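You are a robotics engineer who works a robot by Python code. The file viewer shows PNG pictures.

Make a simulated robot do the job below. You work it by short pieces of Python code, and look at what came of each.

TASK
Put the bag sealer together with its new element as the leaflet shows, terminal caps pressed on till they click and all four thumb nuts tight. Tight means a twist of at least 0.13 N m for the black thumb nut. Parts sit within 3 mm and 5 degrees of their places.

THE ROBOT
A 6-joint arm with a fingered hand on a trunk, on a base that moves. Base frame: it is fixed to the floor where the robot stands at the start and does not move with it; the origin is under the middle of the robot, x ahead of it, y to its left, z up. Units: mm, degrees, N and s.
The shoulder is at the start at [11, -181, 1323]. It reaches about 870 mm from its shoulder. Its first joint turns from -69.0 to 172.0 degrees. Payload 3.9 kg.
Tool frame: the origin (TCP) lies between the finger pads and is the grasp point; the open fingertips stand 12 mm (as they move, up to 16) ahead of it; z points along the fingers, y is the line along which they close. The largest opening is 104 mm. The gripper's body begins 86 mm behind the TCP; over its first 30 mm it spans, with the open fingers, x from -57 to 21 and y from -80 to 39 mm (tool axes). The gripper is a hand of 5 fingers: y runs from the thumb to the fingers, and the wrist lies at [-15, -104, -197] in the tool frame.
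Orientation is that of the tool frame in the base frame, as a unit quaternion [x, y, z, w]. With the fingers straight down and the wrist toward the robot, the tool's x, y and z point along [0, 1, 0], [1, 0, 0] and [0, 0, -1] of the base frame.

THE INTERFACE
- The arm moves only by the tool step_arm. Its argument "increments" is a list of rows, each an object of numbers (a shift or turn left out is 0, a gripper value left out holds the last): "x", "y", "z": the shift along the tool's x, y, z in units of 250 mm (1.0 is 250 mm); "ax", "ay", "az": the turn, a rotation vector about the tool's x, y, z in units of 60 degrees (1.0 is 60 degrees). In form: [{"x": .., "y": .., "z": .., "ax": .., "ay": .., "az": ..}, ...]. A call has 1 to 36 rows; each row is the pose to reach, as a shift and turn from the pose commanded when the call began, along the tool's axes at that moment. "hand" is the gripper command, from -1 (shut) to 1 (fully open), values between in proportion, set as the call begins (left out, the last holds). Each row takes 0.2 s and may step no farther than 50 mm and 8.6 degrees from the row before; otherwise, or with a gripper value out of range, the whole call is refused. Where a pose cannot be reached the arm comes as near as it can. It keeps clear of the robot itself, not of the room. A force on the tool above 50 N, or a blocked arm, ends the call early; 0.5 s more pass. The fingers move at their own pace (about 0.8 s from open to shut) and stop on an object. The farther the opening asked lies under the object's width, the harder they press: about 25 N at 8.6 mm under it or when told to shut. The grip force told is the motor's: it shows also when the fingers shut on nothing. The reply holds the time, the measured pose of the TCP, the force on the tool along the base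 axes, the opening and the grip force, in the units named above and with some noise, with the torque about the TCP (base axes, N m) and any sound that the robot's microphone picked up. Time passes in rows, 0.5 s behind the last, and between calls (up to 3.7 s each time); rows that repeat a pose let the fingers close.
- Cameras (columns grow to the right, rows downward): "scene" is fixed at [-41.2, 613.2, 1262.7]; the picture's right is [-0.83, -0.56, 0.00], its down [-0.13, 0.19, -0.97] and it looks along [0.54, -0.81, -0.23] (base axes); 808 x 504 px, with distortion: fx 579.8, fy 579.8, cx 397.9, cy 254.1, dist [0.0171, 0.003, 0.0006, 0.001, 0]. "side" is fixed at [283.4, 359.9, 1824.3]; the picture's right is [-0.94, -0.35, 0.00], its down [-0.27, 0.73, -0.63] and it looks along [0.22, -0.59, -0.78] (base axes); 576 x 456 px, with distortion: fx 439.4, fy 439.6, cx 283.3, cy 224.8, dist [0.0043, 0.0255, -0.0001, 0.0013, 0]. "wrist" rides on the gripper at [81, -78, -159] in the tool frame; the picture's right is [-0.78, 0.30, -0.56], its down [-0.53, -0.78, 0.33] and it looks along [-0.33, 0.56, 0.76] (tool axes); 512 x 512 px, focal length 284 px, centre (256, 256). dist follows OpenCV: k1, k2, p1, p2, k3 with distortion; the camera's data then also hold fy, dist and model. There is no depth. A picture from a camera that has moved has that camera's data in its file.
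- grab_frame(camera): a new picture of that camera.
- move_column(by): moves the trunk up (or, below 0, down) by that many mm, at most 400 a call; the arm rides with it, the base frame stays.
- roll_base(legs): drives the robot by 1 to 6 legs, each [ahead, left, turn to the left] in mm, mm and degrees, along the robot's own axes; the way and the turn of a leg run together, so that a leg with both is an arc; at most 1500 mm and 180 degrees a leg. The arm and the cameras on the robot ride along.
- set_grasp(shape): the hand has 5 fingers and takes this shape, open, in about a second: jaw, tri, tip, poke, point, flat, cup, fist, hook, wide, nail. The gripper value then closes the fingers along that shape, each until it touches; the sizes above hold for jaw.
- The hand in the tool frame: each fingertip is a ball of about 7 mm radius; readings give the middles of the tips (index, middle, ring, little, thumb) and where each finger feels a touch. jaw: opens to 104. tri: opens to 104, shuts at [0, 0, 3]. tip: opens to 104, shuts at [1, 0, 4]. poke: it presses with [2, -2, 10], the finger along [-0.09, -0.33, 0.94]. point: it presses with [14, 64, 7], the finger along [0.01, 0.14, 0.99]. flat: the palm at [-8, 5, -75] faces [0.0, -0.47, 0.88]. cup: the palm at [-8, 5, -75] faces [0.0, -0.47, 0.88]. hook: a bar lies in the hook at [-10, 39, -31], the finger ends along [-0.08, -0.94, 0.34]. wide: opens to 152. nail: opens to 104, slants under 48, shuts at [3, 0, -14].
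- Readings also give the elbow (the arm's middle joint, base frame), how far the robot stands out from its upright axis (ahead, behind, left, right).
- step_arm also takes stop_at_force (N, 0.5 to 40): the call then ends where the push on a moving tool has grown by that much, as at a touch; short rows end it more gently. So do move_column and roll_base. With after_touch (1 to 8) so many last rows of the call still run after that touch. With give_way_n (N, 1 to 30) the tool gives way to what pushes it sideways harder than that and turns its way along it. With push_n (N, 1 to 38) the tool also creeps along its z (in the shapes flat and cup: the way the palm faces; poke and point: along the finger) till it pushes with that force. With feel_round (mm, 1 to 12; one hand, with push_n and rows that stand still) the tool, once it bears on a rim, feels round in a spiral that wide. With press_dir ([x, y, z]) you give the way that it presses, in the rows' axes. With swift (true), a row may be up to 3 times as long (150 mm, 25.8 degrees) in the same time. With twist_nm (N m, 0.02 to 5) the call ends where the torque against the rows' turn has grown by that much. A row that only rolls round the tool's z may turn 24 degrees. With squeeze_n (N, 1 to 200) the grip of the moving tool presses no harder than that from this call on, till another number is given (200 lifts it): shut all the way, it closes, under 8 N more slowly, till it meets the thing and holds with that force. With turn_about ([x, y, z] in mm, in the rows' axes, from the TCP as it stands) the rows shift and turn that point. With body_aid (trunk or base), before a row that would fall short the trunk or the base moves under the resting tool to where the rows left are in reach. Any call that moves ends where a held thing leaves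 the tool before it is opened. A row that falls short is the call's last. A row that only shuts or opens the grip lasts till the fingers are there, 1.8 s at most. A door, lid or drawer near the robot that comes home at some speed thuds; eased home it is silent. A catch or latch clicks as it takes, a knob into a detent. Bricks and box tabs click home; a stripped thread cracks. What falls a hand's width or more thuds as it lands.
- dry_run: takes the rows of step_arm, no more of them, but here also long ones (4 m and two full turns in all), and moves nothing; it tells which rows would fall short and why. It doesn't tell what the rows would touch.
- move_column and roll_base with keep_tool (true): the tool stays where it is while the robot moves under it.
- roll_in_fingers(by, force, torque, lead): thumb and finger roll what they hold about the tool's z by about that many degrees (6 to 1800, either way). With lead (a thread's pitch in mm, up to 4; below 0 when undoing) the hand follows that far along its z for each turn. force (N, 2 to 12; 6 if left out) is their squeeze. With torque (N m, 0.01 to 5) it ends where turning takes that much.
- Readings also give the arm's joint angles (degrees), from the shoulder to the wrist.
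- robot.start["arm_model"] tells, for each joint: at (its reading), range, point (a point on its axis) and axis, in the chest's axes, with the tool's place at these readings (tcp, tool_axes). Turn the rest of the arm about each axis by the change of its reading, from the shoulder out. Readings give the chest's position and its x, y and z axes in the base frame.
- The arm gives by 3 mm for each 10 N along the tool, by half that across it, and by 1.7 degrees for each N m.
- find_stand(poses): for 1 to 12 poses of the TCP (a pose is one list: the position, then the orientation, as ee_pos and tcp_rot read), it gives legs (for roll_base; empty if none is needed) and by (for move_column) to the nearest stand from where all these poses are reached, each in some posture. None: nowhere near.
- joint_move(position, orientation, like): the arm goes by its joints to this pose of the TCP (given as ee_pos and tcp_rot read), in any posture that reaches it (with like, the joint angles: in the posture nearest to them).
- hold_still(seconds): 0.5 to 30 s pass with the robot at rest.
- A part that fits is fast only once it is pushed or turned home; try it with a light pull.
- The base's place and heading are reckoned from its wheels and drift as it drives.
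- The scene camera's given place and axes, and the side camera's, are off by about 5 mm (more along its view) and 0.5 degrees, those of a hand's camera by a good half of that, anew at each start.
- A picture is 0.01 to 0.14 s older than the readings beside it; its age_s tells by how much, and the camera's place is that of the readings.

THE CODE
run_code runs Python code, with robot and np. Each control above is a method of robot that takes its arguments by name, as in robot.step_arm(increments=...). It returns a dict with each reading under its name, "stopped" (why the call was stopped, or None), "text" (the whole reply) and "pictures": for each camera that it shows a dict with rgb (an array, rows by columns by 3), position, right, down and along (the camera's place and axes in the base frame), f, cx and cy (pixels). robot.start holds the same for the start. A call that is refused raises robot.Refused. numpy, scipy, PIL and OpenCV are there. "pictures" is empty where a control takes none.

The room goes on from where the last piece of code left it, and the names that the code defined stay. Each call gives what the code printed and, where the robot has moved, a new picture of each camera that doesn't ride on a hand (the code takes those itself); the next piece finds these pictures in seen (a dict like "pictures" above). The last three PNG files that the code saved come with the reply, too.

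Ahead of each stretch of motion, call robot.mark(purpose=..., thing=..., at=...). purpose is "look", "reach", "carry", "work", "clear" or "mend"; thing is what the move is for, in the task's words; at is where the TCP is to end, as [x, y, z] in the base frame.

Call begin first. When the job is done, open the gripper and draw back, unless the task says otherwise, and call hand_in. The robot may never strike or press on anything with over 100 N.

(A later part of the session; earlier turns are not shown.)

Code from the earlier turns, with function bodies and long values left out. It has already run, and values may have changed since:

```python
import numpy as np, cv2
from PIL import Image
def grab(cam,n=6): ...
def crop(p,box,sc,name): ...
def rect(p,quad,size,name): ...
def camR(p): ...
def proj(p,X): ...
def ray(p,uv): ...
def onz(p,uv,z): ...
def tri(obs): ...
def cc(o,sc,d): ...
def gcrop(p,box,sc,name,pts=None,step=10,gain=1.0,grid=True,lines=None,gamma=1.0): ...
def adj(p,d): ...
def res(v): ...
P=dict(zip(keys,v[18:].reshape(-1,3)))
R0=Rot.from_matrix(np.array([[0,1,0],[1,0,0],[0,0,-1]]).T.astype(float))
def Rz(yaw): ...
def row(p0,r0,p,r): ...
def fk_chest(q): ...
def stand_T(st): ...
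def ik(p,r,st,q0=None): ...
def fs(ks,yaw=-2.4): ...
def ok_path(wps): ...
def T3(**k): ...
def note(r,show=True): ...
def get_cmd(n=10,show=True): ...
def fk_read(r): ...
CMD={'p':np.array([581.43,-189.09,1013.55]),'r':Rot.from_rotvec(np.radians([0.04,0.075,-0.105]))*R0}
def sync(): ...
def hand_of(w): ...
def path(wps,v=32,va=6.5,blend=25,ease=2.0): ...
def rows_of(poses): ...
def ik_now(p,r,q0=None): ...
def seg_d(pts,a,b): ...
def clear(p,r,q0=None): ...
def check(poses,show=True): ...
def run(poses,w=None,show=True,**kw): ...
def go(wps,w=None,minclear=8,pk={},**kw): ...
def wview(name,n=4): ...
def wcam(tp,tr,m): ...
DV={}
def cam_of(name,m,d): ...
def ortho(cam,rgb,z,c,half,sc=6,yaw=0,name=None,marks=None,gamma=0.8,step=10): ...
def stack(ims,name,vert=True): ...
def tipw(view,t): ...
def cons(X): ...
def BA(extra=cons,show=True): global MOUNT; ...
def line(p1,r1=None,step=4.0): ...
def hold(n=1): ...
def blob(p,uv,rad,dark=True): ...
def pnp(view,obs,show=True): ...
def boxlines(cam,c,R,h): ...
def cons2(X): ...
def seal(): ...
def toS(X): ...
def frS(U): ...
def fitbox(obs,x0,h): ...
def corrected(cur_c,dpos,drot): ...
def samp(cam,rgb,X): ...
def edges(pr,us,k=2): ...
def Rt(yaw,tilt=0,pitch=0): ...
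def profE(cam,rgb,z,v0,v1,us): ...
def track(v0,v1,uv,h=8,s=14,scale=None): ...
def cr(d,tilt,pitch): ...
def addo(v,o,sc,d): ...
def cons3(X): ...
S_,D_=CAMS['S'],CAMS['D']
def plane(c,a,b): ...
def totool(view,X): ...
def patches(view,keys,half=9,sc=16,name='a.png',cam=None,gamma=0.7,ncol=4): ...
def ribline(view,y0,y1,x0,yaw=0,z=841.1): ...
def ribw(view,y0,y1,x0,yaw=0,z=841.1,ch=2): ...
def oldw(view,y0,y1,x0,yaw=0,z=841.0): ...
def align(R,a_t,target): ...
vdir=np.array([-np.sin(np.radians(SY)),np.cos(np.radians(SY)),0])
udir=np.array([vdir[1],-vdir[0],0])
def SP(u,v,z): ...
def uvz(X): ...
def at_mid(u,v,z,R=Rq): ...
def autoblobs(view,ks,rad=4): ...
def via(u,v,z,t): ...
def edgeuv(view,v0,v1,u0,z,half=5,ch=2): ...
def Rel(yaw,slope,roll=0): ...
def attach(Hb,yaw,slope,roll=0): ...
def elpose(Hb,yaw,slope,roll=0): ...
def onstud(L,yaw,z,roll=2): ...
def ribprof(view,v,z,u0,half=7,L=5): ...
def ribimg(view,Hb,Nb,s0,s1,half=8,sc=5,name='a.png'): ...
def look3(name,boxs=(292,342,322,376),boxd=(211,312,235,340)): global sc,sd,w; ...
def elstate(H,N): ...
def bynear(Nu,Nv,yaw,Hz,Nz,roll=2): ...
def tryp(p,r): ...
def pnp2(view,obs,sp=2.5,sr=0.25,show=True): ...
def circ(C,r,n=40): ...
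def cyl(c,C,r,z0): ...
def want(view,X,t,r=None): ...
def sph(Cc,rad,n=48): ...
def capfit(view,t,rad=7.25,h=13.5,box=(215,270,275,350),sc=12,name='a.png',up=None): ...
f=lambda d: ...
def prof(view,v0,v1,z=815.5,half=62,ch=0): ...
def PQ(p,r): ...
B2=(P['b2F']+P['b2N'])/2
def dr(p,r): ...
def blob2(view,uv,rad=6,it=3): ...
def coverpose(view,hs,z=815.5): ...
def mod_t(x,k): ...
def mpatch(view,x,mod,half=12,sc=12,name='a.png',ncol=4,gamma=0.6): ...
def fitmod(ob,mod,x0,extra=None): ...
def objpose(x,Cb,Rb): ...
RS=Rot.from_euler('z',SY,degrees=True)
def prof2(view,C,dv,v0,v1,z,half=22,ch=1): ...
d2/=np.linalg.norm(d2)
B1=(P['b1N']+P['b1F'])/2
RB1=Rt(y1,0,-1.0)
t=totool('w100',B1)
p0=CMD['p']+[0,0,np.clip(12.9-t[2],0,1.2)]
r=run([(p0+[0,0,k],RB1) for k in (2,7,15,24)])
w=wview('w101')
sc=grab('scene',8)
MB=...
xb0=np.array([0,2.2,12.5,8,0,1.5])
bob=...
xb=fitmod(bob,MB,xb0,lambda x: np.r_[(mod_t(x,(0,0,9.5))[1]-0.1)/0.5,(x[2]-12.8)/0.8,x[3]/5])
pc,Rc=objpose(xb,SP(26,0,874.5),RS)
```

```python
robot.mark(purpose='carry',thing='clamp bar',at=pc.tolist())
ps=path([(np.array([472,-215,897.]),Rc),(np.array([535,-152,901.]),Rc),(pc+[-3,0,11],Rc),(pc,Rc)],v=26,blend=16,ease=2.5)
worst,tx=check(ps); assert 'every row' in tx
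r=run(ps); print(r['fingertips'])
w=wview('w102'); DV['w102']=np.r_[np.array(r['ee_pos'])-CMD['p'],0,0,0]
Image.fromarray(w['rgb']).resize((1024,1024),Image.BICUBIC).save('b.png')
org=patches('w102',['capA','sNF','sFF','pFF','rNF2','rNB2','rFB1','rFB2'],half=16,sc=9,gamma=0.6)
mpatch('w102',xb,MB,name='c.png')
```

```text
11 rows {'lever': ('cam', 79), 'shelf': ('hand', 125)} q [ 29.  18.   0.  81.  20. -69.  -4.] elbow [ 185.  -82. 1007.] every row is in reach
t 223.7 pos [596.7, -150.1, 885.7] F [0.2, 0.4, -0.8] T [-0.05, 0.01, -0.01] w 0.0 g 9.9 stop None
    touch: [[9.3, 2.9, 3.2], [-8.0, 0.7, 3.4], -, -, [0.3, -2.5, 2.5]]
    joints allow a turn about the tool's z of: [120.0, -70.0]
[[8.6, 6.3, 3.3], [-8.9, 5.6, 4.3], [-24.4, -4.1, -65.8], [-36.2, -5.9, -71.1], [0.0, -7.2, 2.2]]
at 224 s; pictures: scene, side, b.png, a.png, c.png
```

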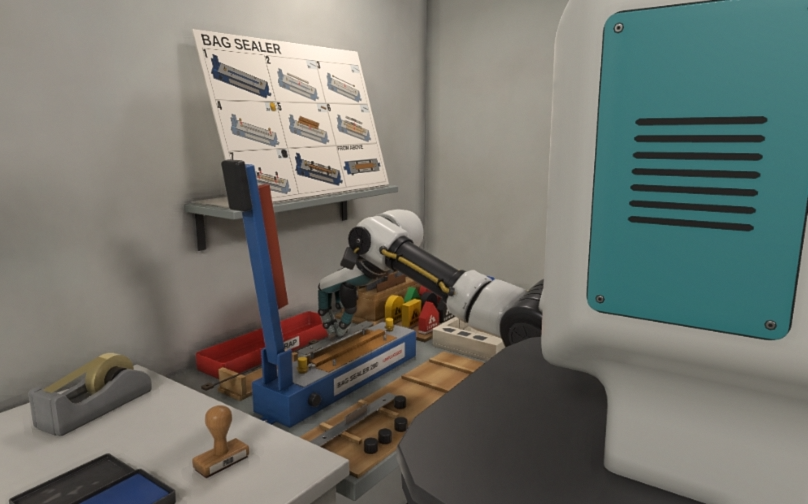

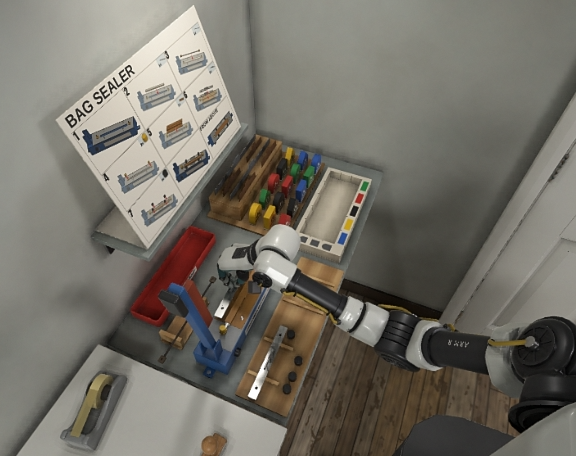

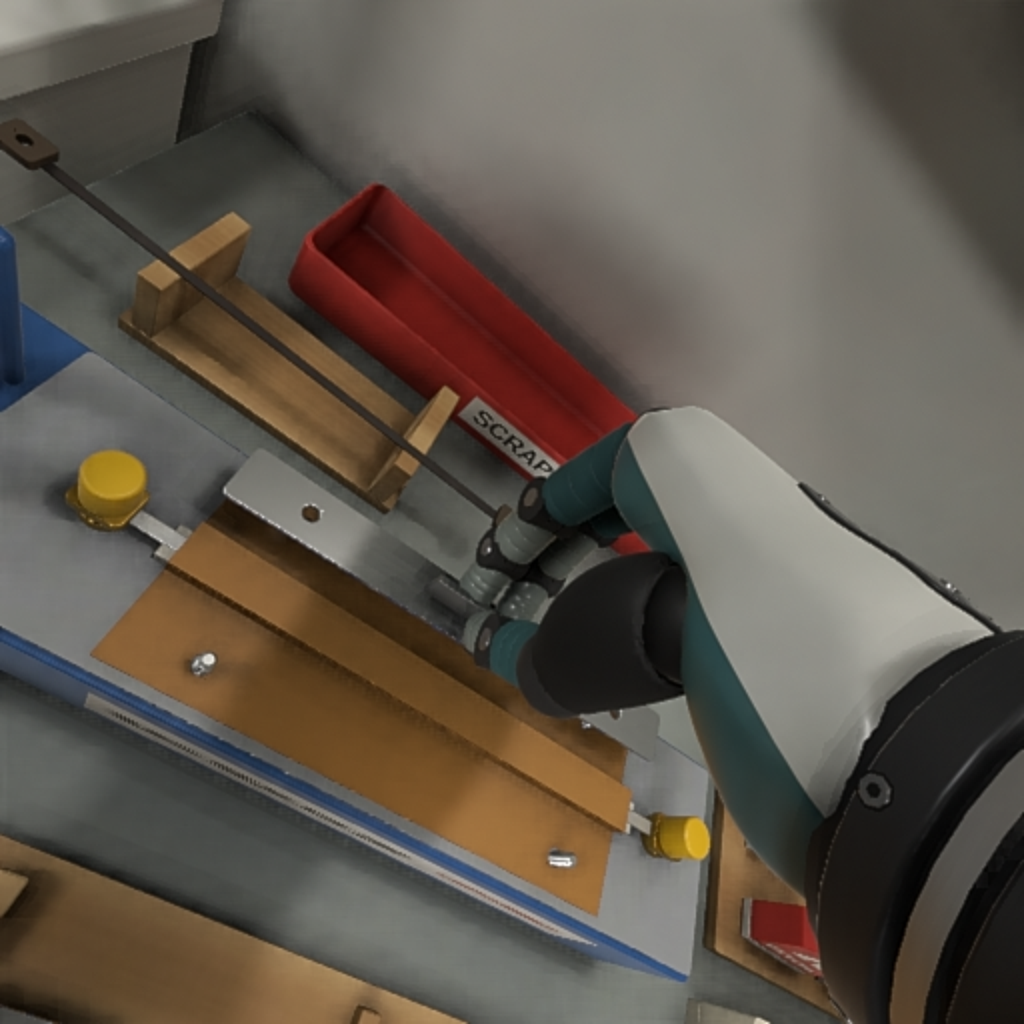

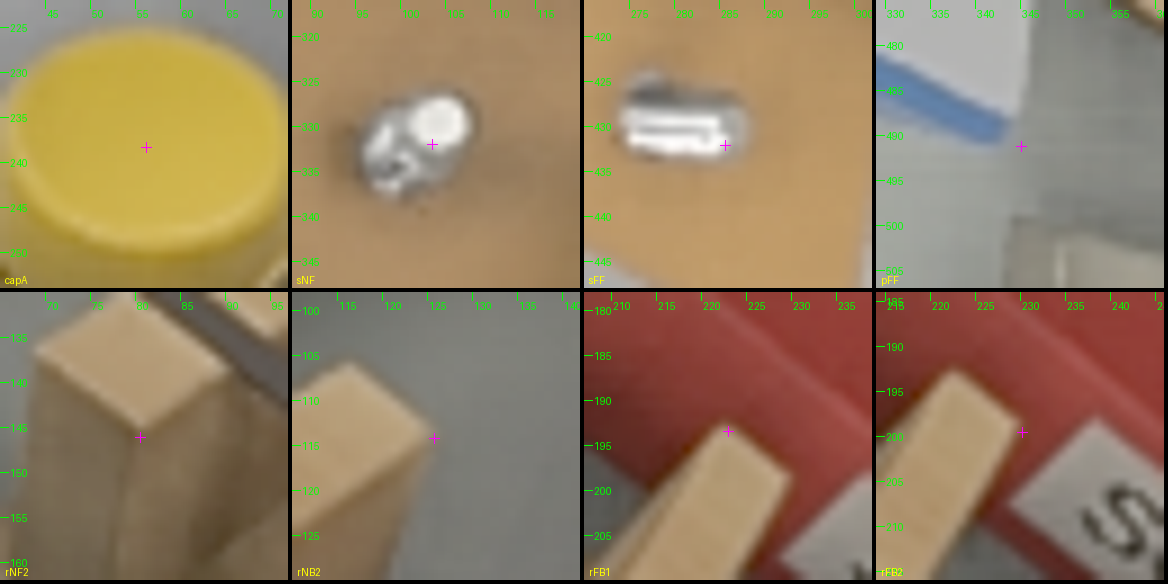

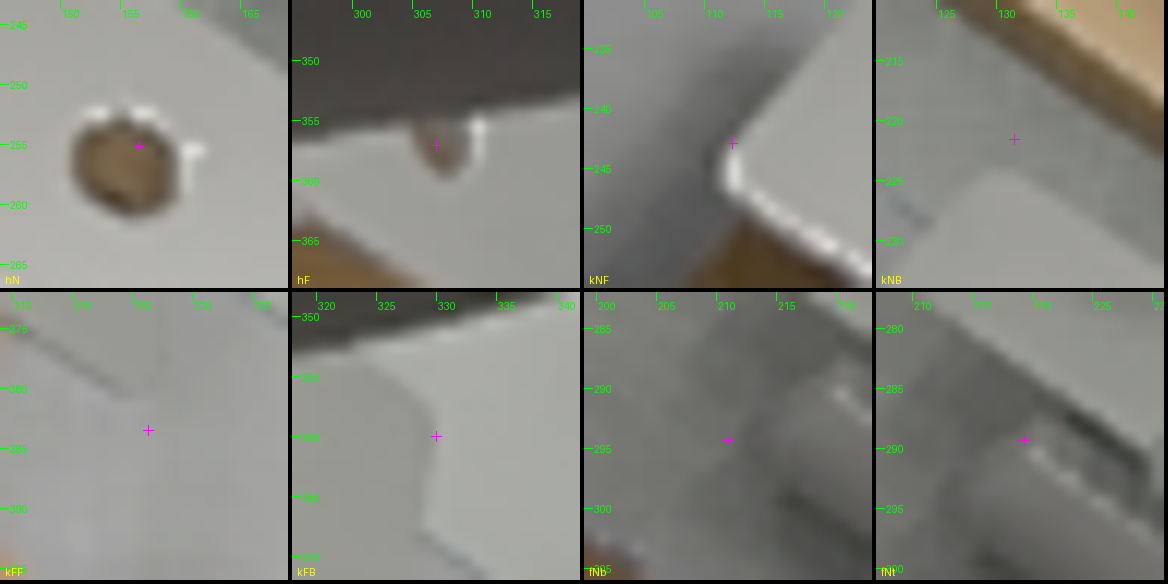

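```python
c=pnp2('w102',dict(capA=(56.5,237.4),sNF=(104.3,329.6),sFF=(285.4,430.3),pFF=(345.0,489.3),rNF2=(80.8,145.3),rNB2=(126.0,113.3),rFB1=(222.6,192.2),rFB2=(230.3,198.6)),sp=1.5,sr=0.2)
bob=dict(hN=(155.5,256.9),hF=(307.4,355.8),kNF=(110.6,245.6),kNB=(130.2,223.5),kFF=(326.6,382.3),kFB=(330.6,357.3))
xb=fitmod(bob,MB,xb,lambda x: np.r_[(mod_t(x,(0,0,9.5))[1]+0.2)/0.5,(x[2]-12.8)/0.8,(x[3]-3)/3])
for k,m in dict(N=(0,70,0),F=(0,-70,0)).items(): print(k,(uvz(tipw('w102',mod_t(xb,m)))-[26,m[1],0]).round(2))
print(np.array(r['ee_pos'])-CMD['p'])
sc=grab('scene',10); sd=grab('side',10)
out=[tipw('w102',mod_t(xb,m)) for m in ((-10,-95,0),(-10,95,0),(10,95,0),(10,-95,0),(-10,-95,0))]; hh=[tipw('w102',mod_t(xb,m)) for m in ((0,70,0),(0,-70,0))]
gcrop(sc,(295,310,385,365),12,'b.png',gamma=0.7,lines=[proj(S_,out)],pts=proj(S_,hh))
gcrop(sd,(205,285,245,325),20,'c.png',gamma=1.0,lines=[proj(D_,out)],pts=proj(D_,hh))
```

```text
w102 [ 1.25  1.02 -0.67  0.06  0.1  -0.05] {'capA': [0.2, -0.6], 'sNF': [-0.4, 0.6], 'sFF': [0.1, -0.1], 'pFF': [-0.1, -0.1], 'rNF2': [0.0, -0.0], 'rNB2': [-0.1, 0.1], 'rFB1': [0.5, 0.3], 'rFB2': [-0.0, 0.1]}
[-0.62 -0.67 12.61  2.15 -0.36  2.66] [-0.1 -0.1 -0.2 -0.1  0.6  0.1 -0.4  0.1  0.2 -0.9  0.   1.5 -0.2 -0.2 -0.3]
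sd [0.16 0.28 0.57 1.62 0.46 0.24]
N [  0.44   1.   872.64]
F [  2.31   1.02 873.67]
[ 2.28  1.5  -0.76]
at 224 s; pictures: b.png, c.png
```

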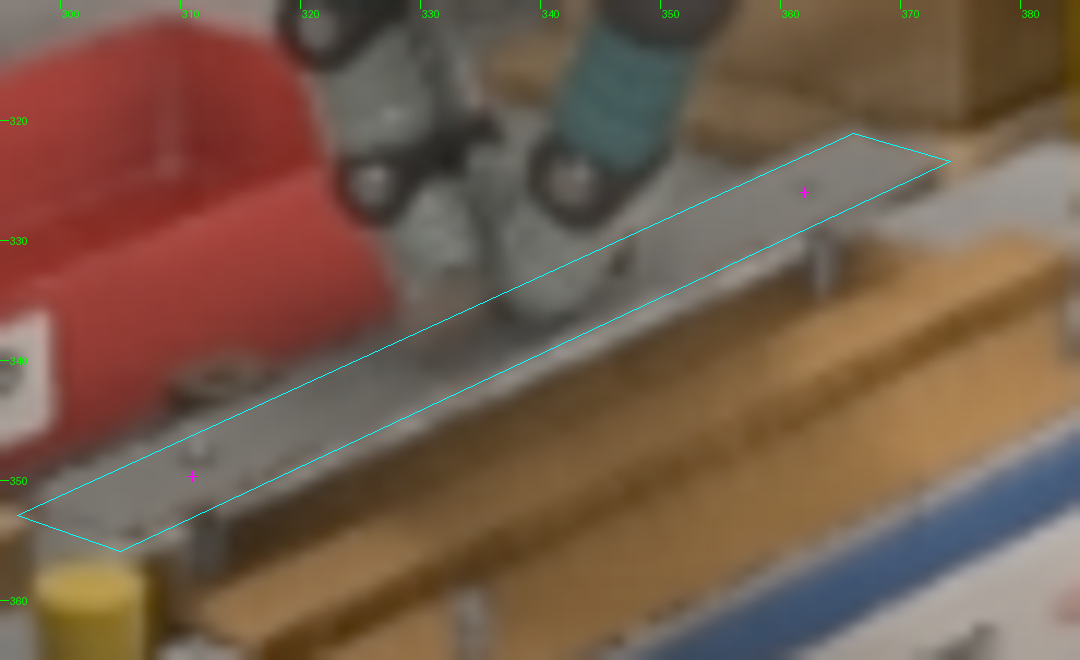

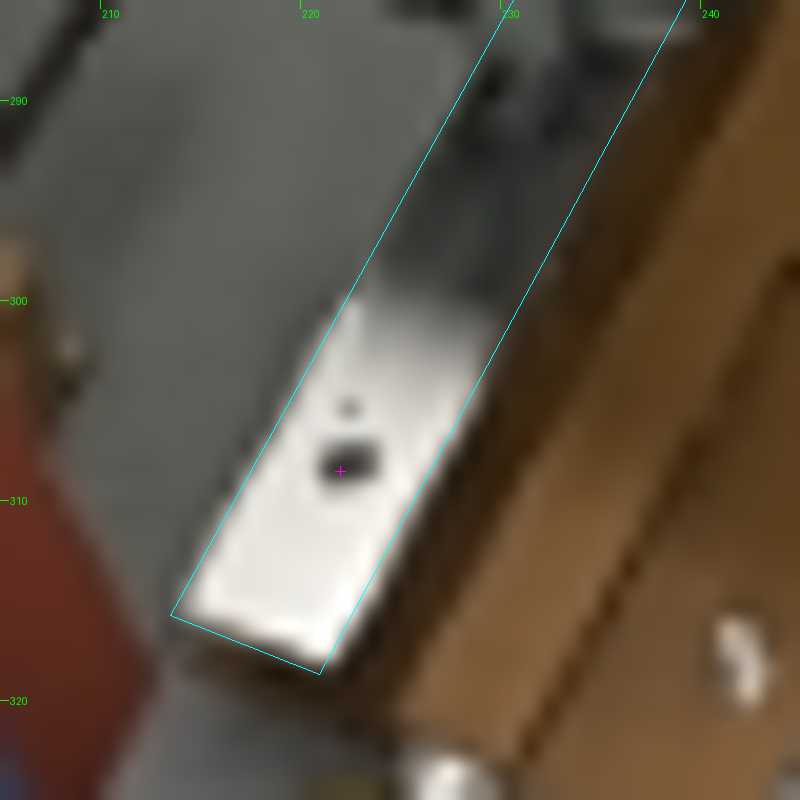

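```python
def ex(x):
    N=tipw('w102',mod_t(x,(0,70,0))); F=tipw('w102',mod_t(x,(0,-70,0)))
    return np.r_[(mod_t(x,(0,0,9.5))[1]+0.2)/0.6,(x[2]-12.5)/1.2,(x[3]-3)/3,(proj(S_,N)[0]-[311.3,348.1])/0.25,(proj(D_,N)[0]-[222.4,308.1])/0.25,(F[2]-873.6)/0.8]
xb=fitmod(bob,MB,xb,ex)
for k,m in dict(N=(0,70,0),F=(0,-70,0)).items(): print(k,(uvz(tipw('w102',mod_t(xb,m)))-[26,m[1],0]).round(2))
```

```text
[-0.62 -1.22 11.29  2.83  0.65  2.18] [ 0.8 -0.1  0.1 -0.1  0.1 -0.1 -0.8 -0.7  0.1 -1.2 -0.7  1.2 -0.9 -1.  -0.1  1.1  1.5 -0.   0.5  0.2]
sd [0.18 0.23 0.45 1.79 0.33 0.18]
N [ -0.81   0.95 875.13]
F [  2.31   0.99 873.75]
at 224 s; pictures: none, as the robot has not moved
```

```python
Cc=tipw('w102',xb[:3])
p1,R1=corrected(Cc,0.3*udir-0.4*vdir+[0,0,-5.2],-0.55*udir+np.array([0,0,-1.27]))
r=run([((CMD['p']+p1)/2,R1),(p1,R1)]); print(np.array(r['ee_pos'])-CMD['p'])
w=wview('w103'); DV['w103']=np.array([-0.3,0.3,0.3,0,0,0])
org=patches('w103',['capA','sNF','sFF','pFF','rNF2','rNB2','rFB1','rFB2'],half=16,sc=9,gamma=0.6)
mpatch('w103',xb,{k:MB[k] for k in ('hN','hF','kNF','kNB','kFF','kFB')},name='c.png')
sc=grab('scene',10); sd=grab('side',10)
hh=[SP(26,70,869.7),SP(26,-70,869.7)]
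stack([gcrop(sc,(300,340,324,364),15,'t.jpg',gamma=0.7,pts=proj(S_,hh),step=5),gcrop(sc,(351,316,375,340),15,'t.jpg',gamma=0.7,pts=proj(S_,hh),step=5),gcrop(sd,(210,297,234,321),15,'t.jpg',pts=proj(D_,hh),step=5)],'b.png',vert=False)
```

```text
t 224.4 pos [595.4, -151.4, 883.2] F [0.4, 0.1, -1.3] T [-0.02, -0.02, -0.02] w 0.0 g 10.0 stop None
    touch: [[8.9, 2.1, 3.1], [-7.9, 1.0, 3.7], -, -, [-0.1, -1.5, 3.1]]
    joints allow a turn about the tool's z of: [110.0, -70.0]
[0.69 0.48 1.94]
at 224 s; pictures: scene, side, a.png, c.png, b.png
```

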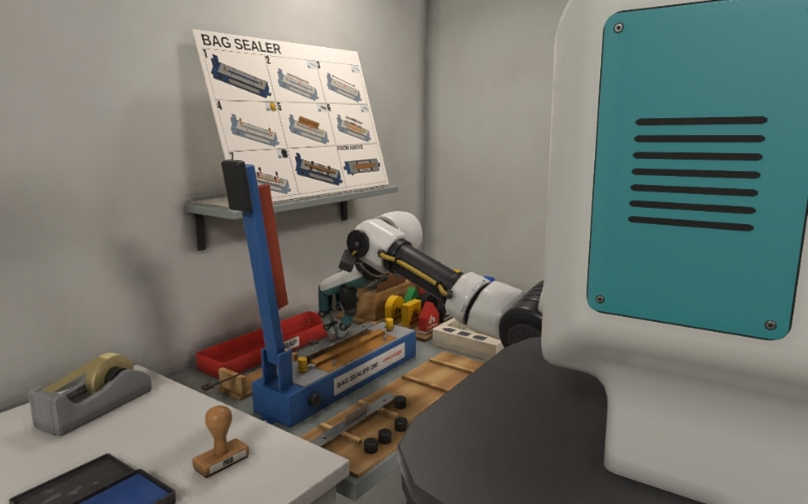

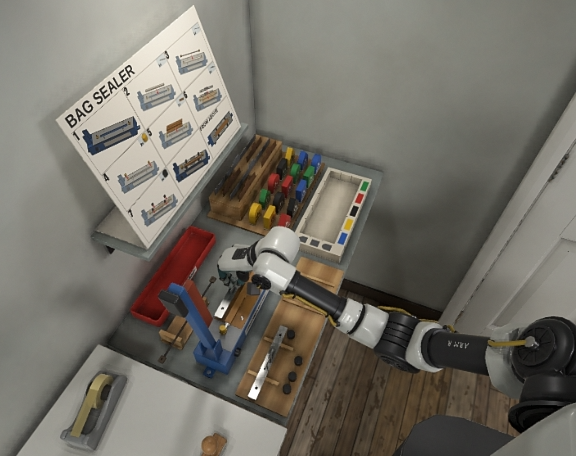

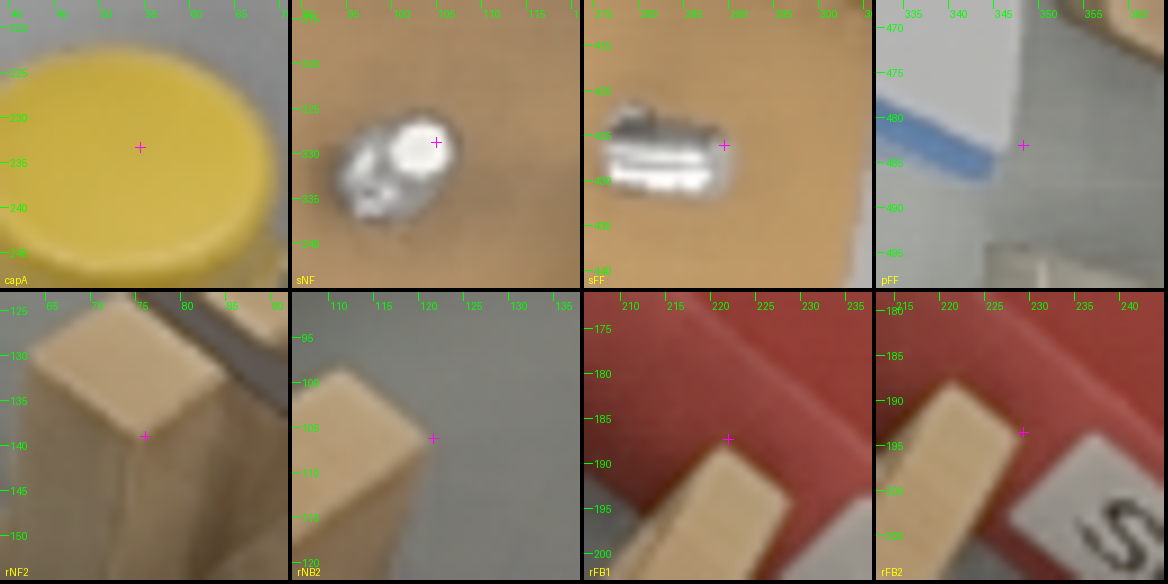

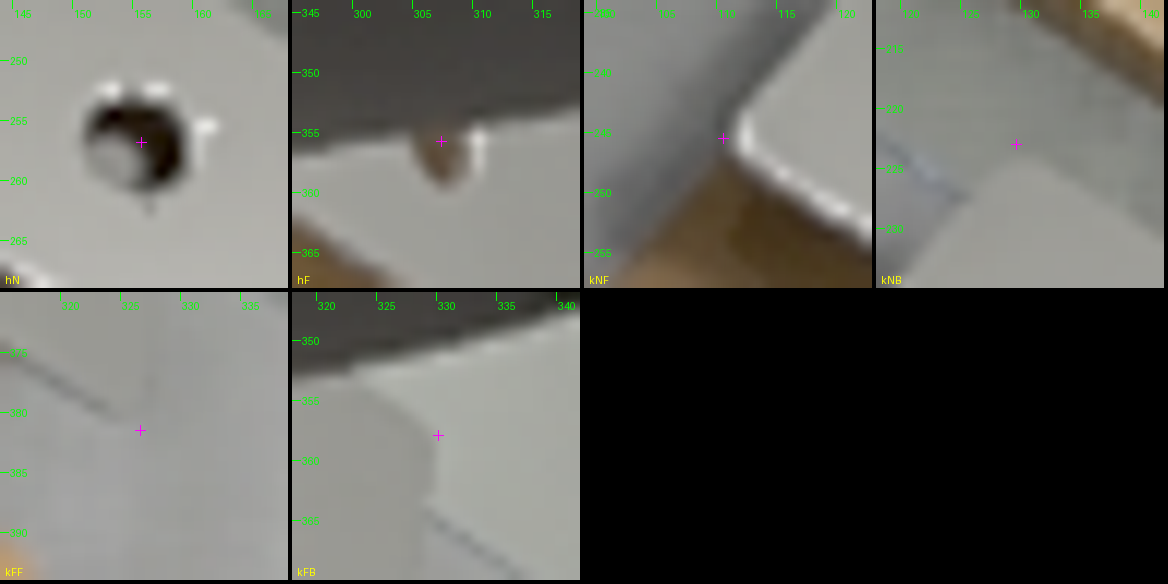

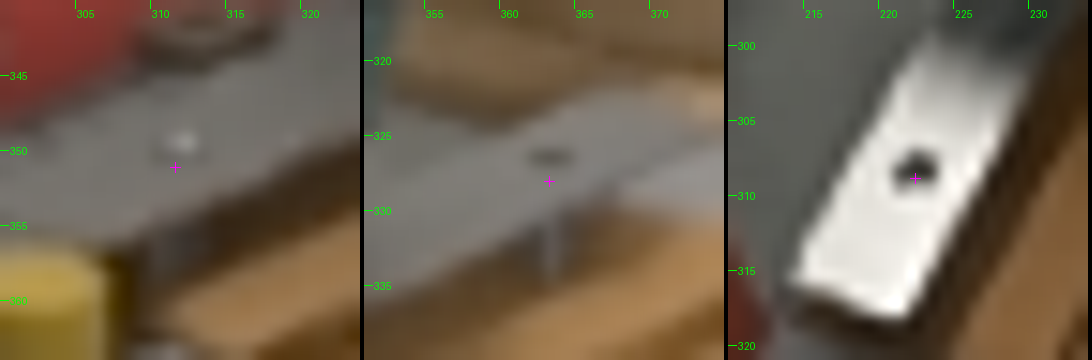

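```python
c=pnp2('w103',dict(capA=(52.0,234.8),sNF=(103.4,329.4),sFF=(287.7,428.0),pFF=(346.8,485.2),rNF2=(75.4,139.0),rNB2=(121.6,106.2),rFB1=(221.5,187.6),rFB2=(229.3,194.0)),sp=1.5,sr=0.2)
bob=dict(hN=(155.4,257.1),hF=(307.4,355.7),kNF=(110.6,245.8),kNB=(130.0,223.7),kFF=(326.6,382.2),kFB=(330.6,357.2))
def ex(x):
    N=tipw('w103',mod_t(x,(0,70,0))); F=tipw('w103',mod_t(x,(0,-70,0)))
    return np.r_[(mod_t(x,(0,0,9.5))[1]+0.2)/0.6,(x[2]-12.0)/1.2,(x[3]-3)/3,(proj(S_,N)[0]-[312.0,349.7])/0.3,(proj(D_,N)[0]-[222.5,308.3])/0.25,(proj(S_,F)[0]-[363.3,326.5])/0.25]
xb=fitmod(bob,MB,xb,ex)
for k,m in dict(N=(0,70,0),F=(0,-70,0)).items(): print(k,(uvz(tipw('w103',mod_t(xb,m)))-[26,m[1],0]).round(2))
print(proj(c,P['sNB']))
```

```text
w103 [ 0.88 -0.2   0.72 -0.03  0.27  0.19] {'capA': [0.3, -0.6], 'sNF': [-0.6, 0.5], 'sFF': [0.2, -0.1], 'pFF': [0.0, -0.1], 'rNF2': [-0.0, 0.1], 'rNB2': [-0.2, -0.0], 'rFB1': [0.3, 0.2], 'rFB2': [-0.1, 0.0]}
[-0.64 -1.42 10.89  3.03  0.82  1.99] [ 1.  -0.   0.8  0.1 -0.3 -0.1 -0.9 -0.9  0.5 -1.2 -0.5  1.1 -1.2 -0.9  0.  -0.   1.9  0.4  0.3 -0.5  3. ]
sd [0.19 0.25 0.52 1.83 0.35 0.18]
N [ -0.07  -0.68 871.12]
F [  0.99  -0.68 870.95]
[[152.33 259.24]]
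at 224 s; pictures: none, as the robot has not moved
```

```python
Cc=tipw('w103',xb[:3])
p1,R1=corrected(Cc,-0.3*udir+0.3*vdir+[0,0,-1.5],np.array([0,0,-0.2]))
ps=[(p1+[0,0,-k],R1) for k in (0,1.5,3,5,7,8.5,10,11,12)]
r=run(ps,stop_at_force=3); print(r['fingertips'])
w=wview('w104'); DV['w104']=DV['w103'].copy()
mpatch('w104',xb,{k:MB[k] for k in ('hN','hF','kNF','kFB')},name='c.png')
sc=grab('scene',10); gcrop(sc,(295,310,405,375),10,'b.png',gamma=0.8)
```

```text
t 227.0 pos [595.2, -152.1, 869.7] F [-0.2, 0.2, 1.1] T [-0.06, 0.01, 0.01] w 0.0 g 9.7 stop stopped in row 9: the force on the tool changed by as much as was asked; the commanded pose now lies on the row's line, as far along as the tool got
    touch: [[9.2, 2.3, 2.8], [-8.0, 1.2, 4.2], -, -, [-0.4, -3.0, 4.0]]
    joints allow a turn about the tool's z of: [110.0, -70.0]
    stopped in row 9: the force on the tool changed by as much as was asked; the commanded pose now lies on the row's line, as far along as the tool got
cmd [ 594.69 -151.54  869.58] rot err [-0.77 -3.64 -0.49] rms 0.4575042965270954
[[9.7, 6.9, 3.4], [-8.9, 5.6, 4.3], [-24.4, -4.1, -65.8], [-36.2, -5.9, -71.1], [-0.6, -6.7, 1.9]]
at 227 s; pictures: scene, side, c.png, b.png
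```

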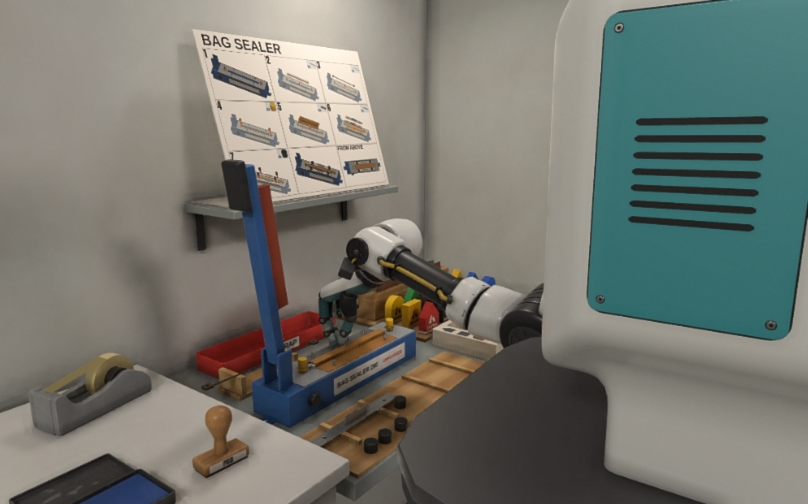

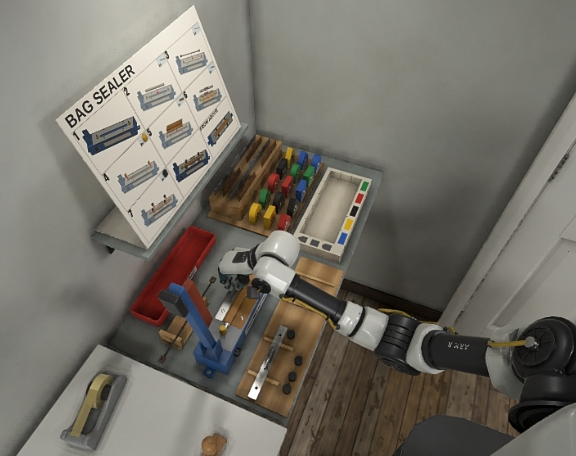

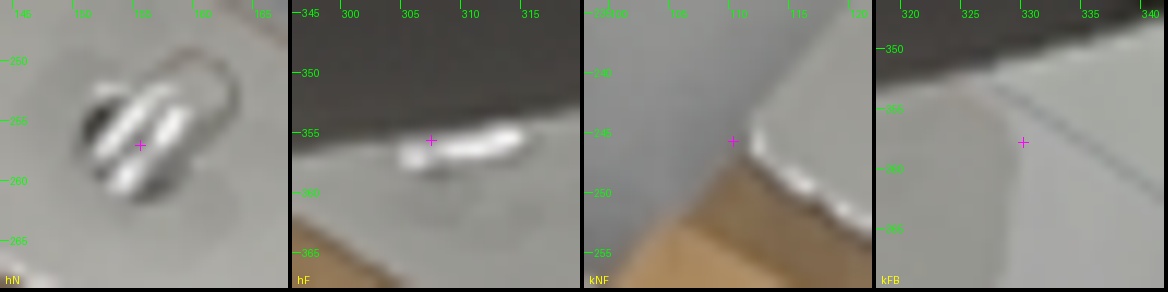

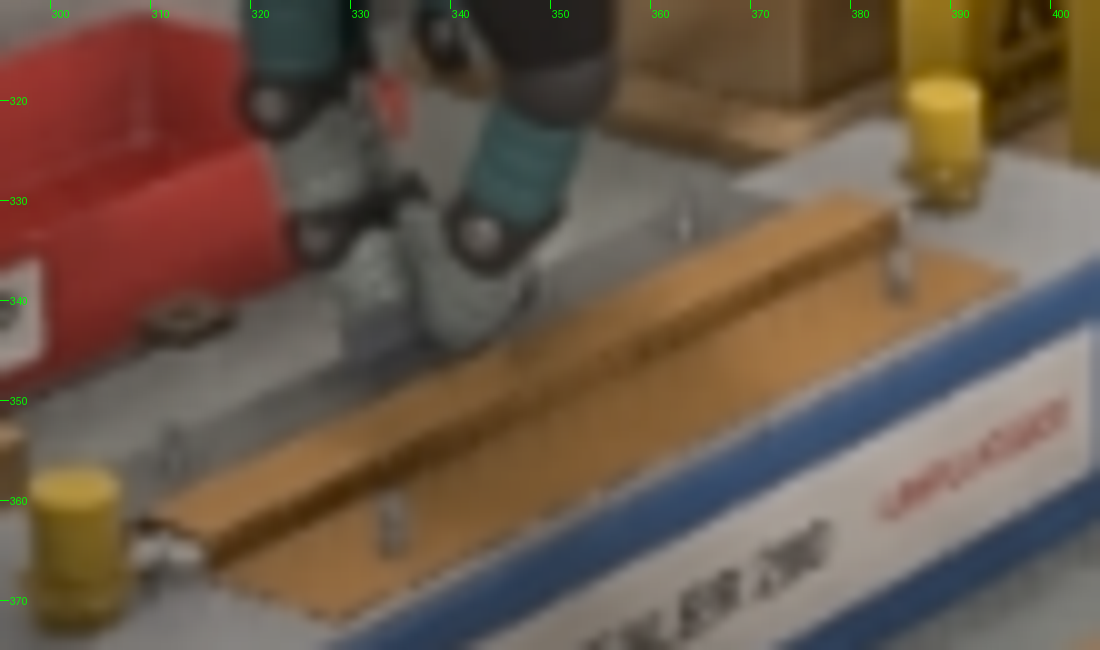

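```python
y2=np.degrees(np.arctan2(-d2[0],d2[1])); RB2=Rt(y2,0,-1.0)
pg=B2-RB2.apply([0,-0.5,13.0]); ph=pg+[0,0,14]
p0=CMD['p'].copy(); Rr=CMD['r']
robot.mark(purpose='clear',thing='clamp bar',at=(p0+[0,0,30]).tolist())
sv=dict(CMD); CMD['p']=p0+[0,0,2]
ps=[(p0,Rr),(p0+[0,0,2],Rr)]+path([(p0+[0,0,30],Rr),(np.array([485,-60,893.]),RB2),(ph+[0,0,16],RB2),(ph,RB2)],v=32,blend=14); CMD.update(sv)
worst,tx=check(ps); assert 'every row' in tx
print(dr(pg,RB2))
robot.mark(purpose='reach',thing='second clamp bar',at=pg.tolist())
r=run(ps,w=11); print(r['fingertips'])
w=wview('w105'); DV['w105']=np.r_[np.array(r['ee_pos'])-CMD['p'],0,0,0]
Image.fromarray(w['rgb']).resize((1024,1024),Image.BICUBIC).save('b.png')
org=patches('w105',['b2N','b2F','n4','n3','n2','n1','capA','sNF'],half=18,sc=8,gamma=0.6)
sc=grab('scene',10); gcrop(sc,(295,310,405,375),10,'c.png',gamma=0.8)
```

```text
12 rows {'lever': ('kn', 56), 'shelf': ('kn', 124)} q [  3.  -2.   0. 112.  -3. -76.   2.] elbow [ 58.  33. 943.] every row is in reach
every row is in reach
t 231.2 pos [454.9, -23.1, 841.9] F [-1.4, -0.1, 0.1] T [0.01, 0.01, -0.04] w 12.2 g 0.1 stop None
    joints allow a turn about the tool's z of: [0.0, -100.0]
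[[7.8, 11.8, 3.7], [-8.6, 13.8, 4.1], [-24.1, -7.4, -54.9], [-36.2, -7.6, -61.8], [-0.1, -13.3, 1.8]]
at 231 s; pictures: scene, side, b.png, a.png, c.png
```

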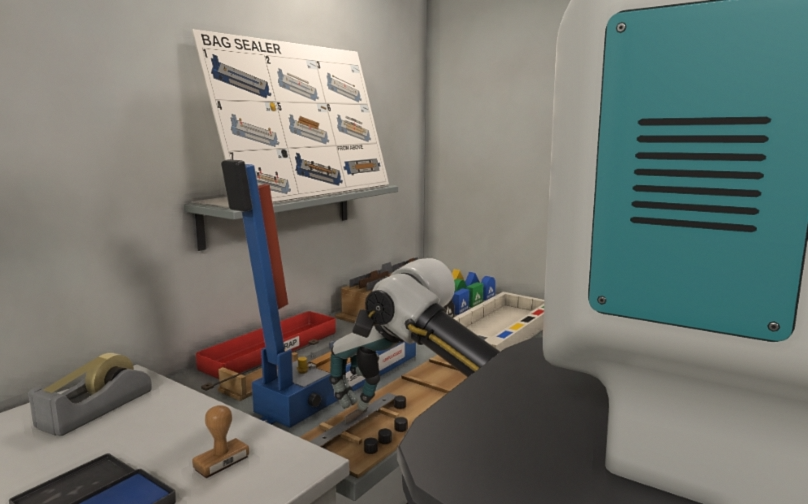

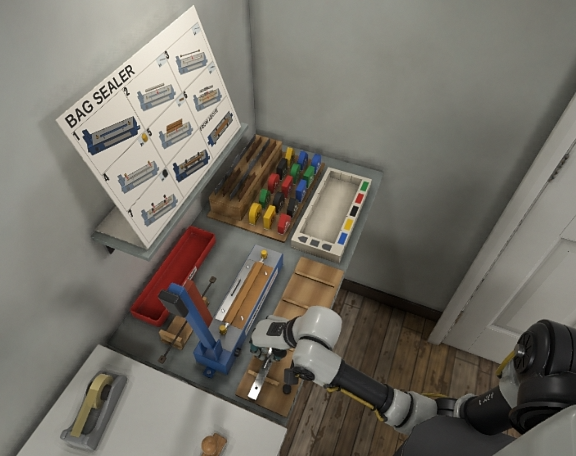

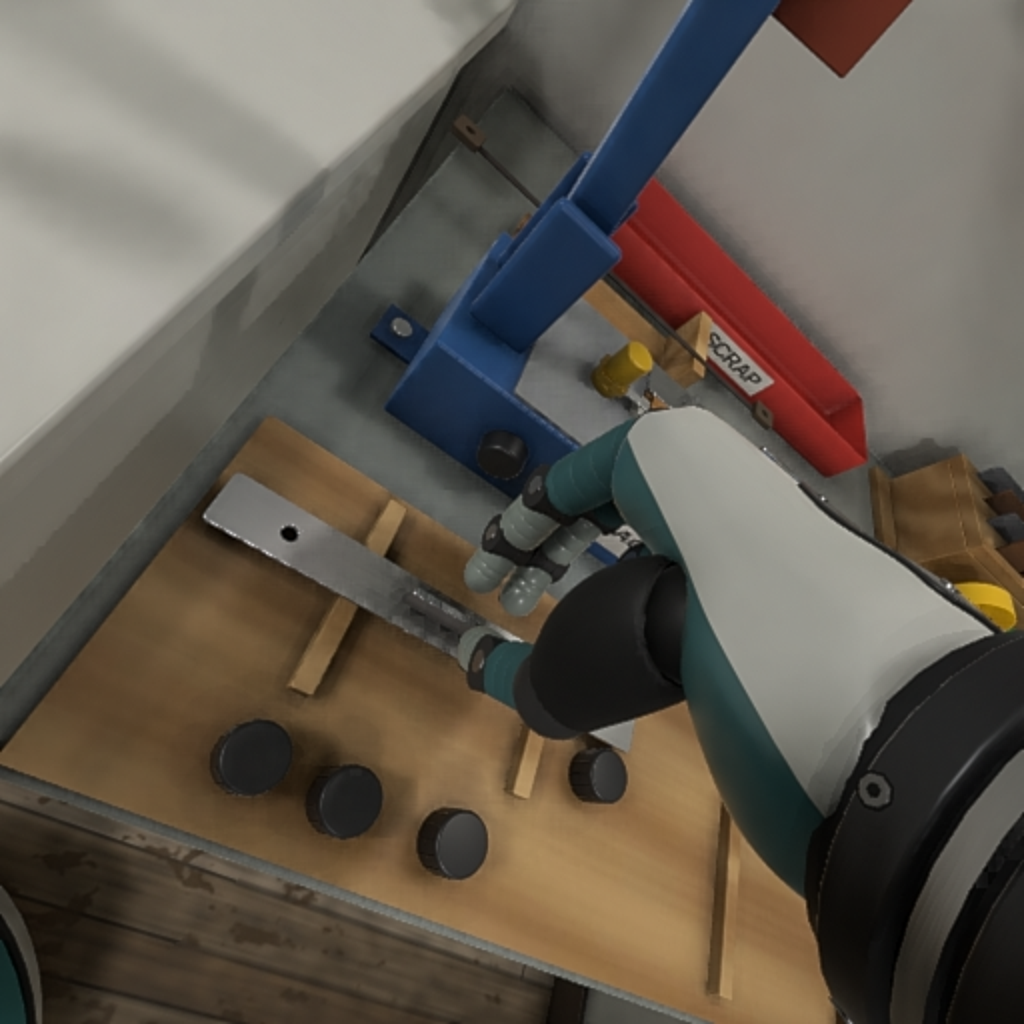

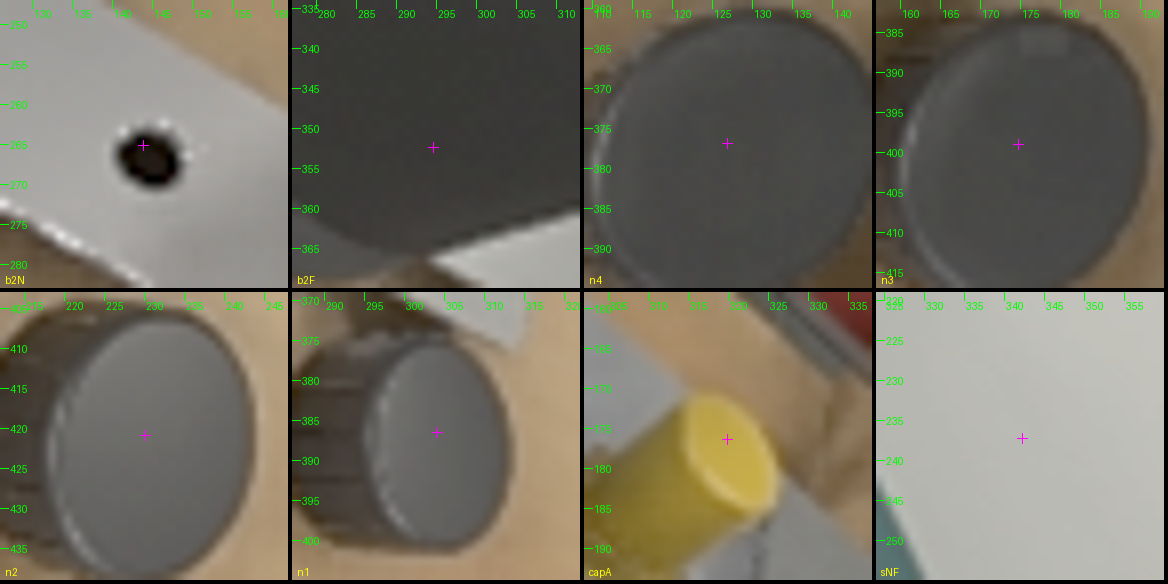

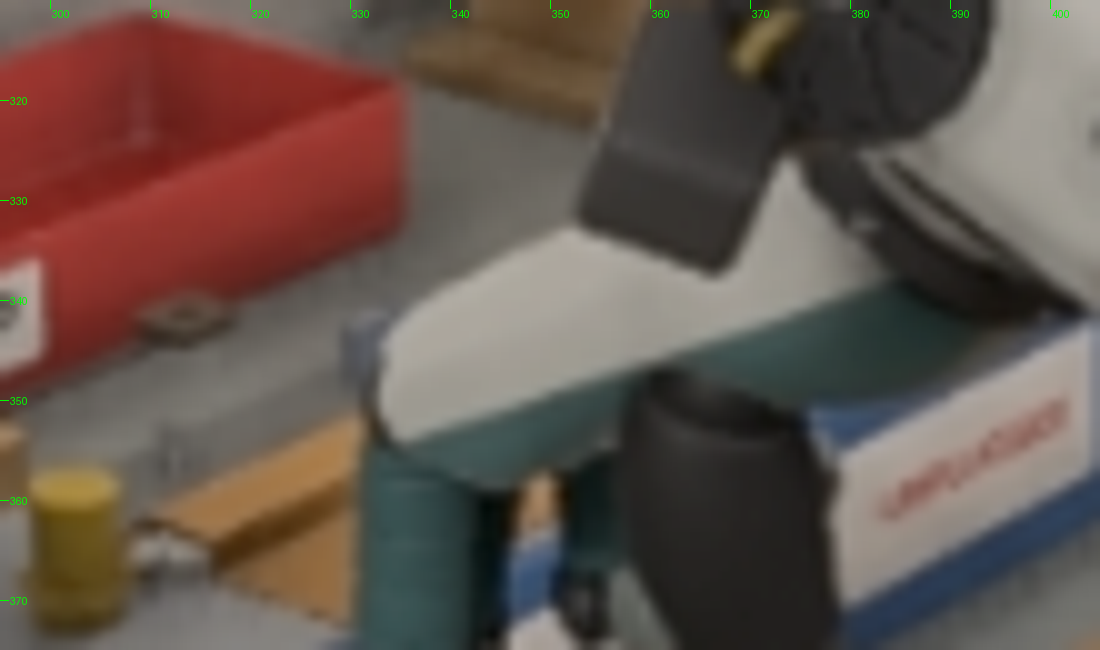

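```python
c=pnp2('w105',dict(b2N=(144.6,266.8),n4=(127.8,379.0),n3=(175.6,401.2),n2=(231.0,422.4),n1=(304.3,387.7),capA=(320.4,177.8)),sp=1.5,sr=0.2)
print(totool('w105',B2)); e=np.array(r['ee_pos'])-CMD['p']; print(e)
DV['w105x']=DV['w105'].copy(); DV['w105x'][:3]-=0.5*e
p=want('w105x',B2,[0,-0.4,13.3]); print(p)
ps=path([(p,RB2)],v=7); worst,tx=check(ps); assert 'every row' in tx and abs(p[2]-829)<3
r=run(ps); print(r['fingertips'])
w=wview('w106'); DV['w106']=DV['w105x'].copy()
org=patches('w106',['b2N','n4','n3','n2','n1','capA'],half=22,sc=8,gamma=0.6,ncol=3)
gcrop(w,(190,255,300,365),8,'b.png',gamma=0.6)
```

```text
w105 [ 1.17 -0.98 -0.94 -0.1   0.04 -0.06] {'b2N': [-0.1, 0.1], 'n4': [0.1, -0.0], 'n3': [0.0, -0.4], 'n2': [-0.1, 0.1], 'n1': [0.2, 0.1], 'capA': [-0.1, 0.0]}
[ 0.97 -1.92 26.04]
[ 0.44 -1.95 -1.26]
[453.42 -21.12 829.77]
4 rows {'lever': ('kn', 56), 'shelf': ('kn', 262)} q [  2.  -2.   0. 110.  -3. -73.   2.] elbow [ 53.  33. 943.] every row is in reach
t 232.2 pos [455.4, -20.3, 829.6] F [0.5, 0.1, -0.2] T [-0.01, 0.01, 0.05] w 12.2 g 0.0 stop None
    joints allow a turn about the tool's z of: [0.0, -110.0]
[[7.8, 11.8, 3.7], [-8.6, 13.8, 4.1], [-24.1, -7.4, -54.9], [-36.2, -7.6, -61.8], [-0.1, -13.3, 1.8]]
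at 232 s; pictures: scene, side, a.png, b.png
```

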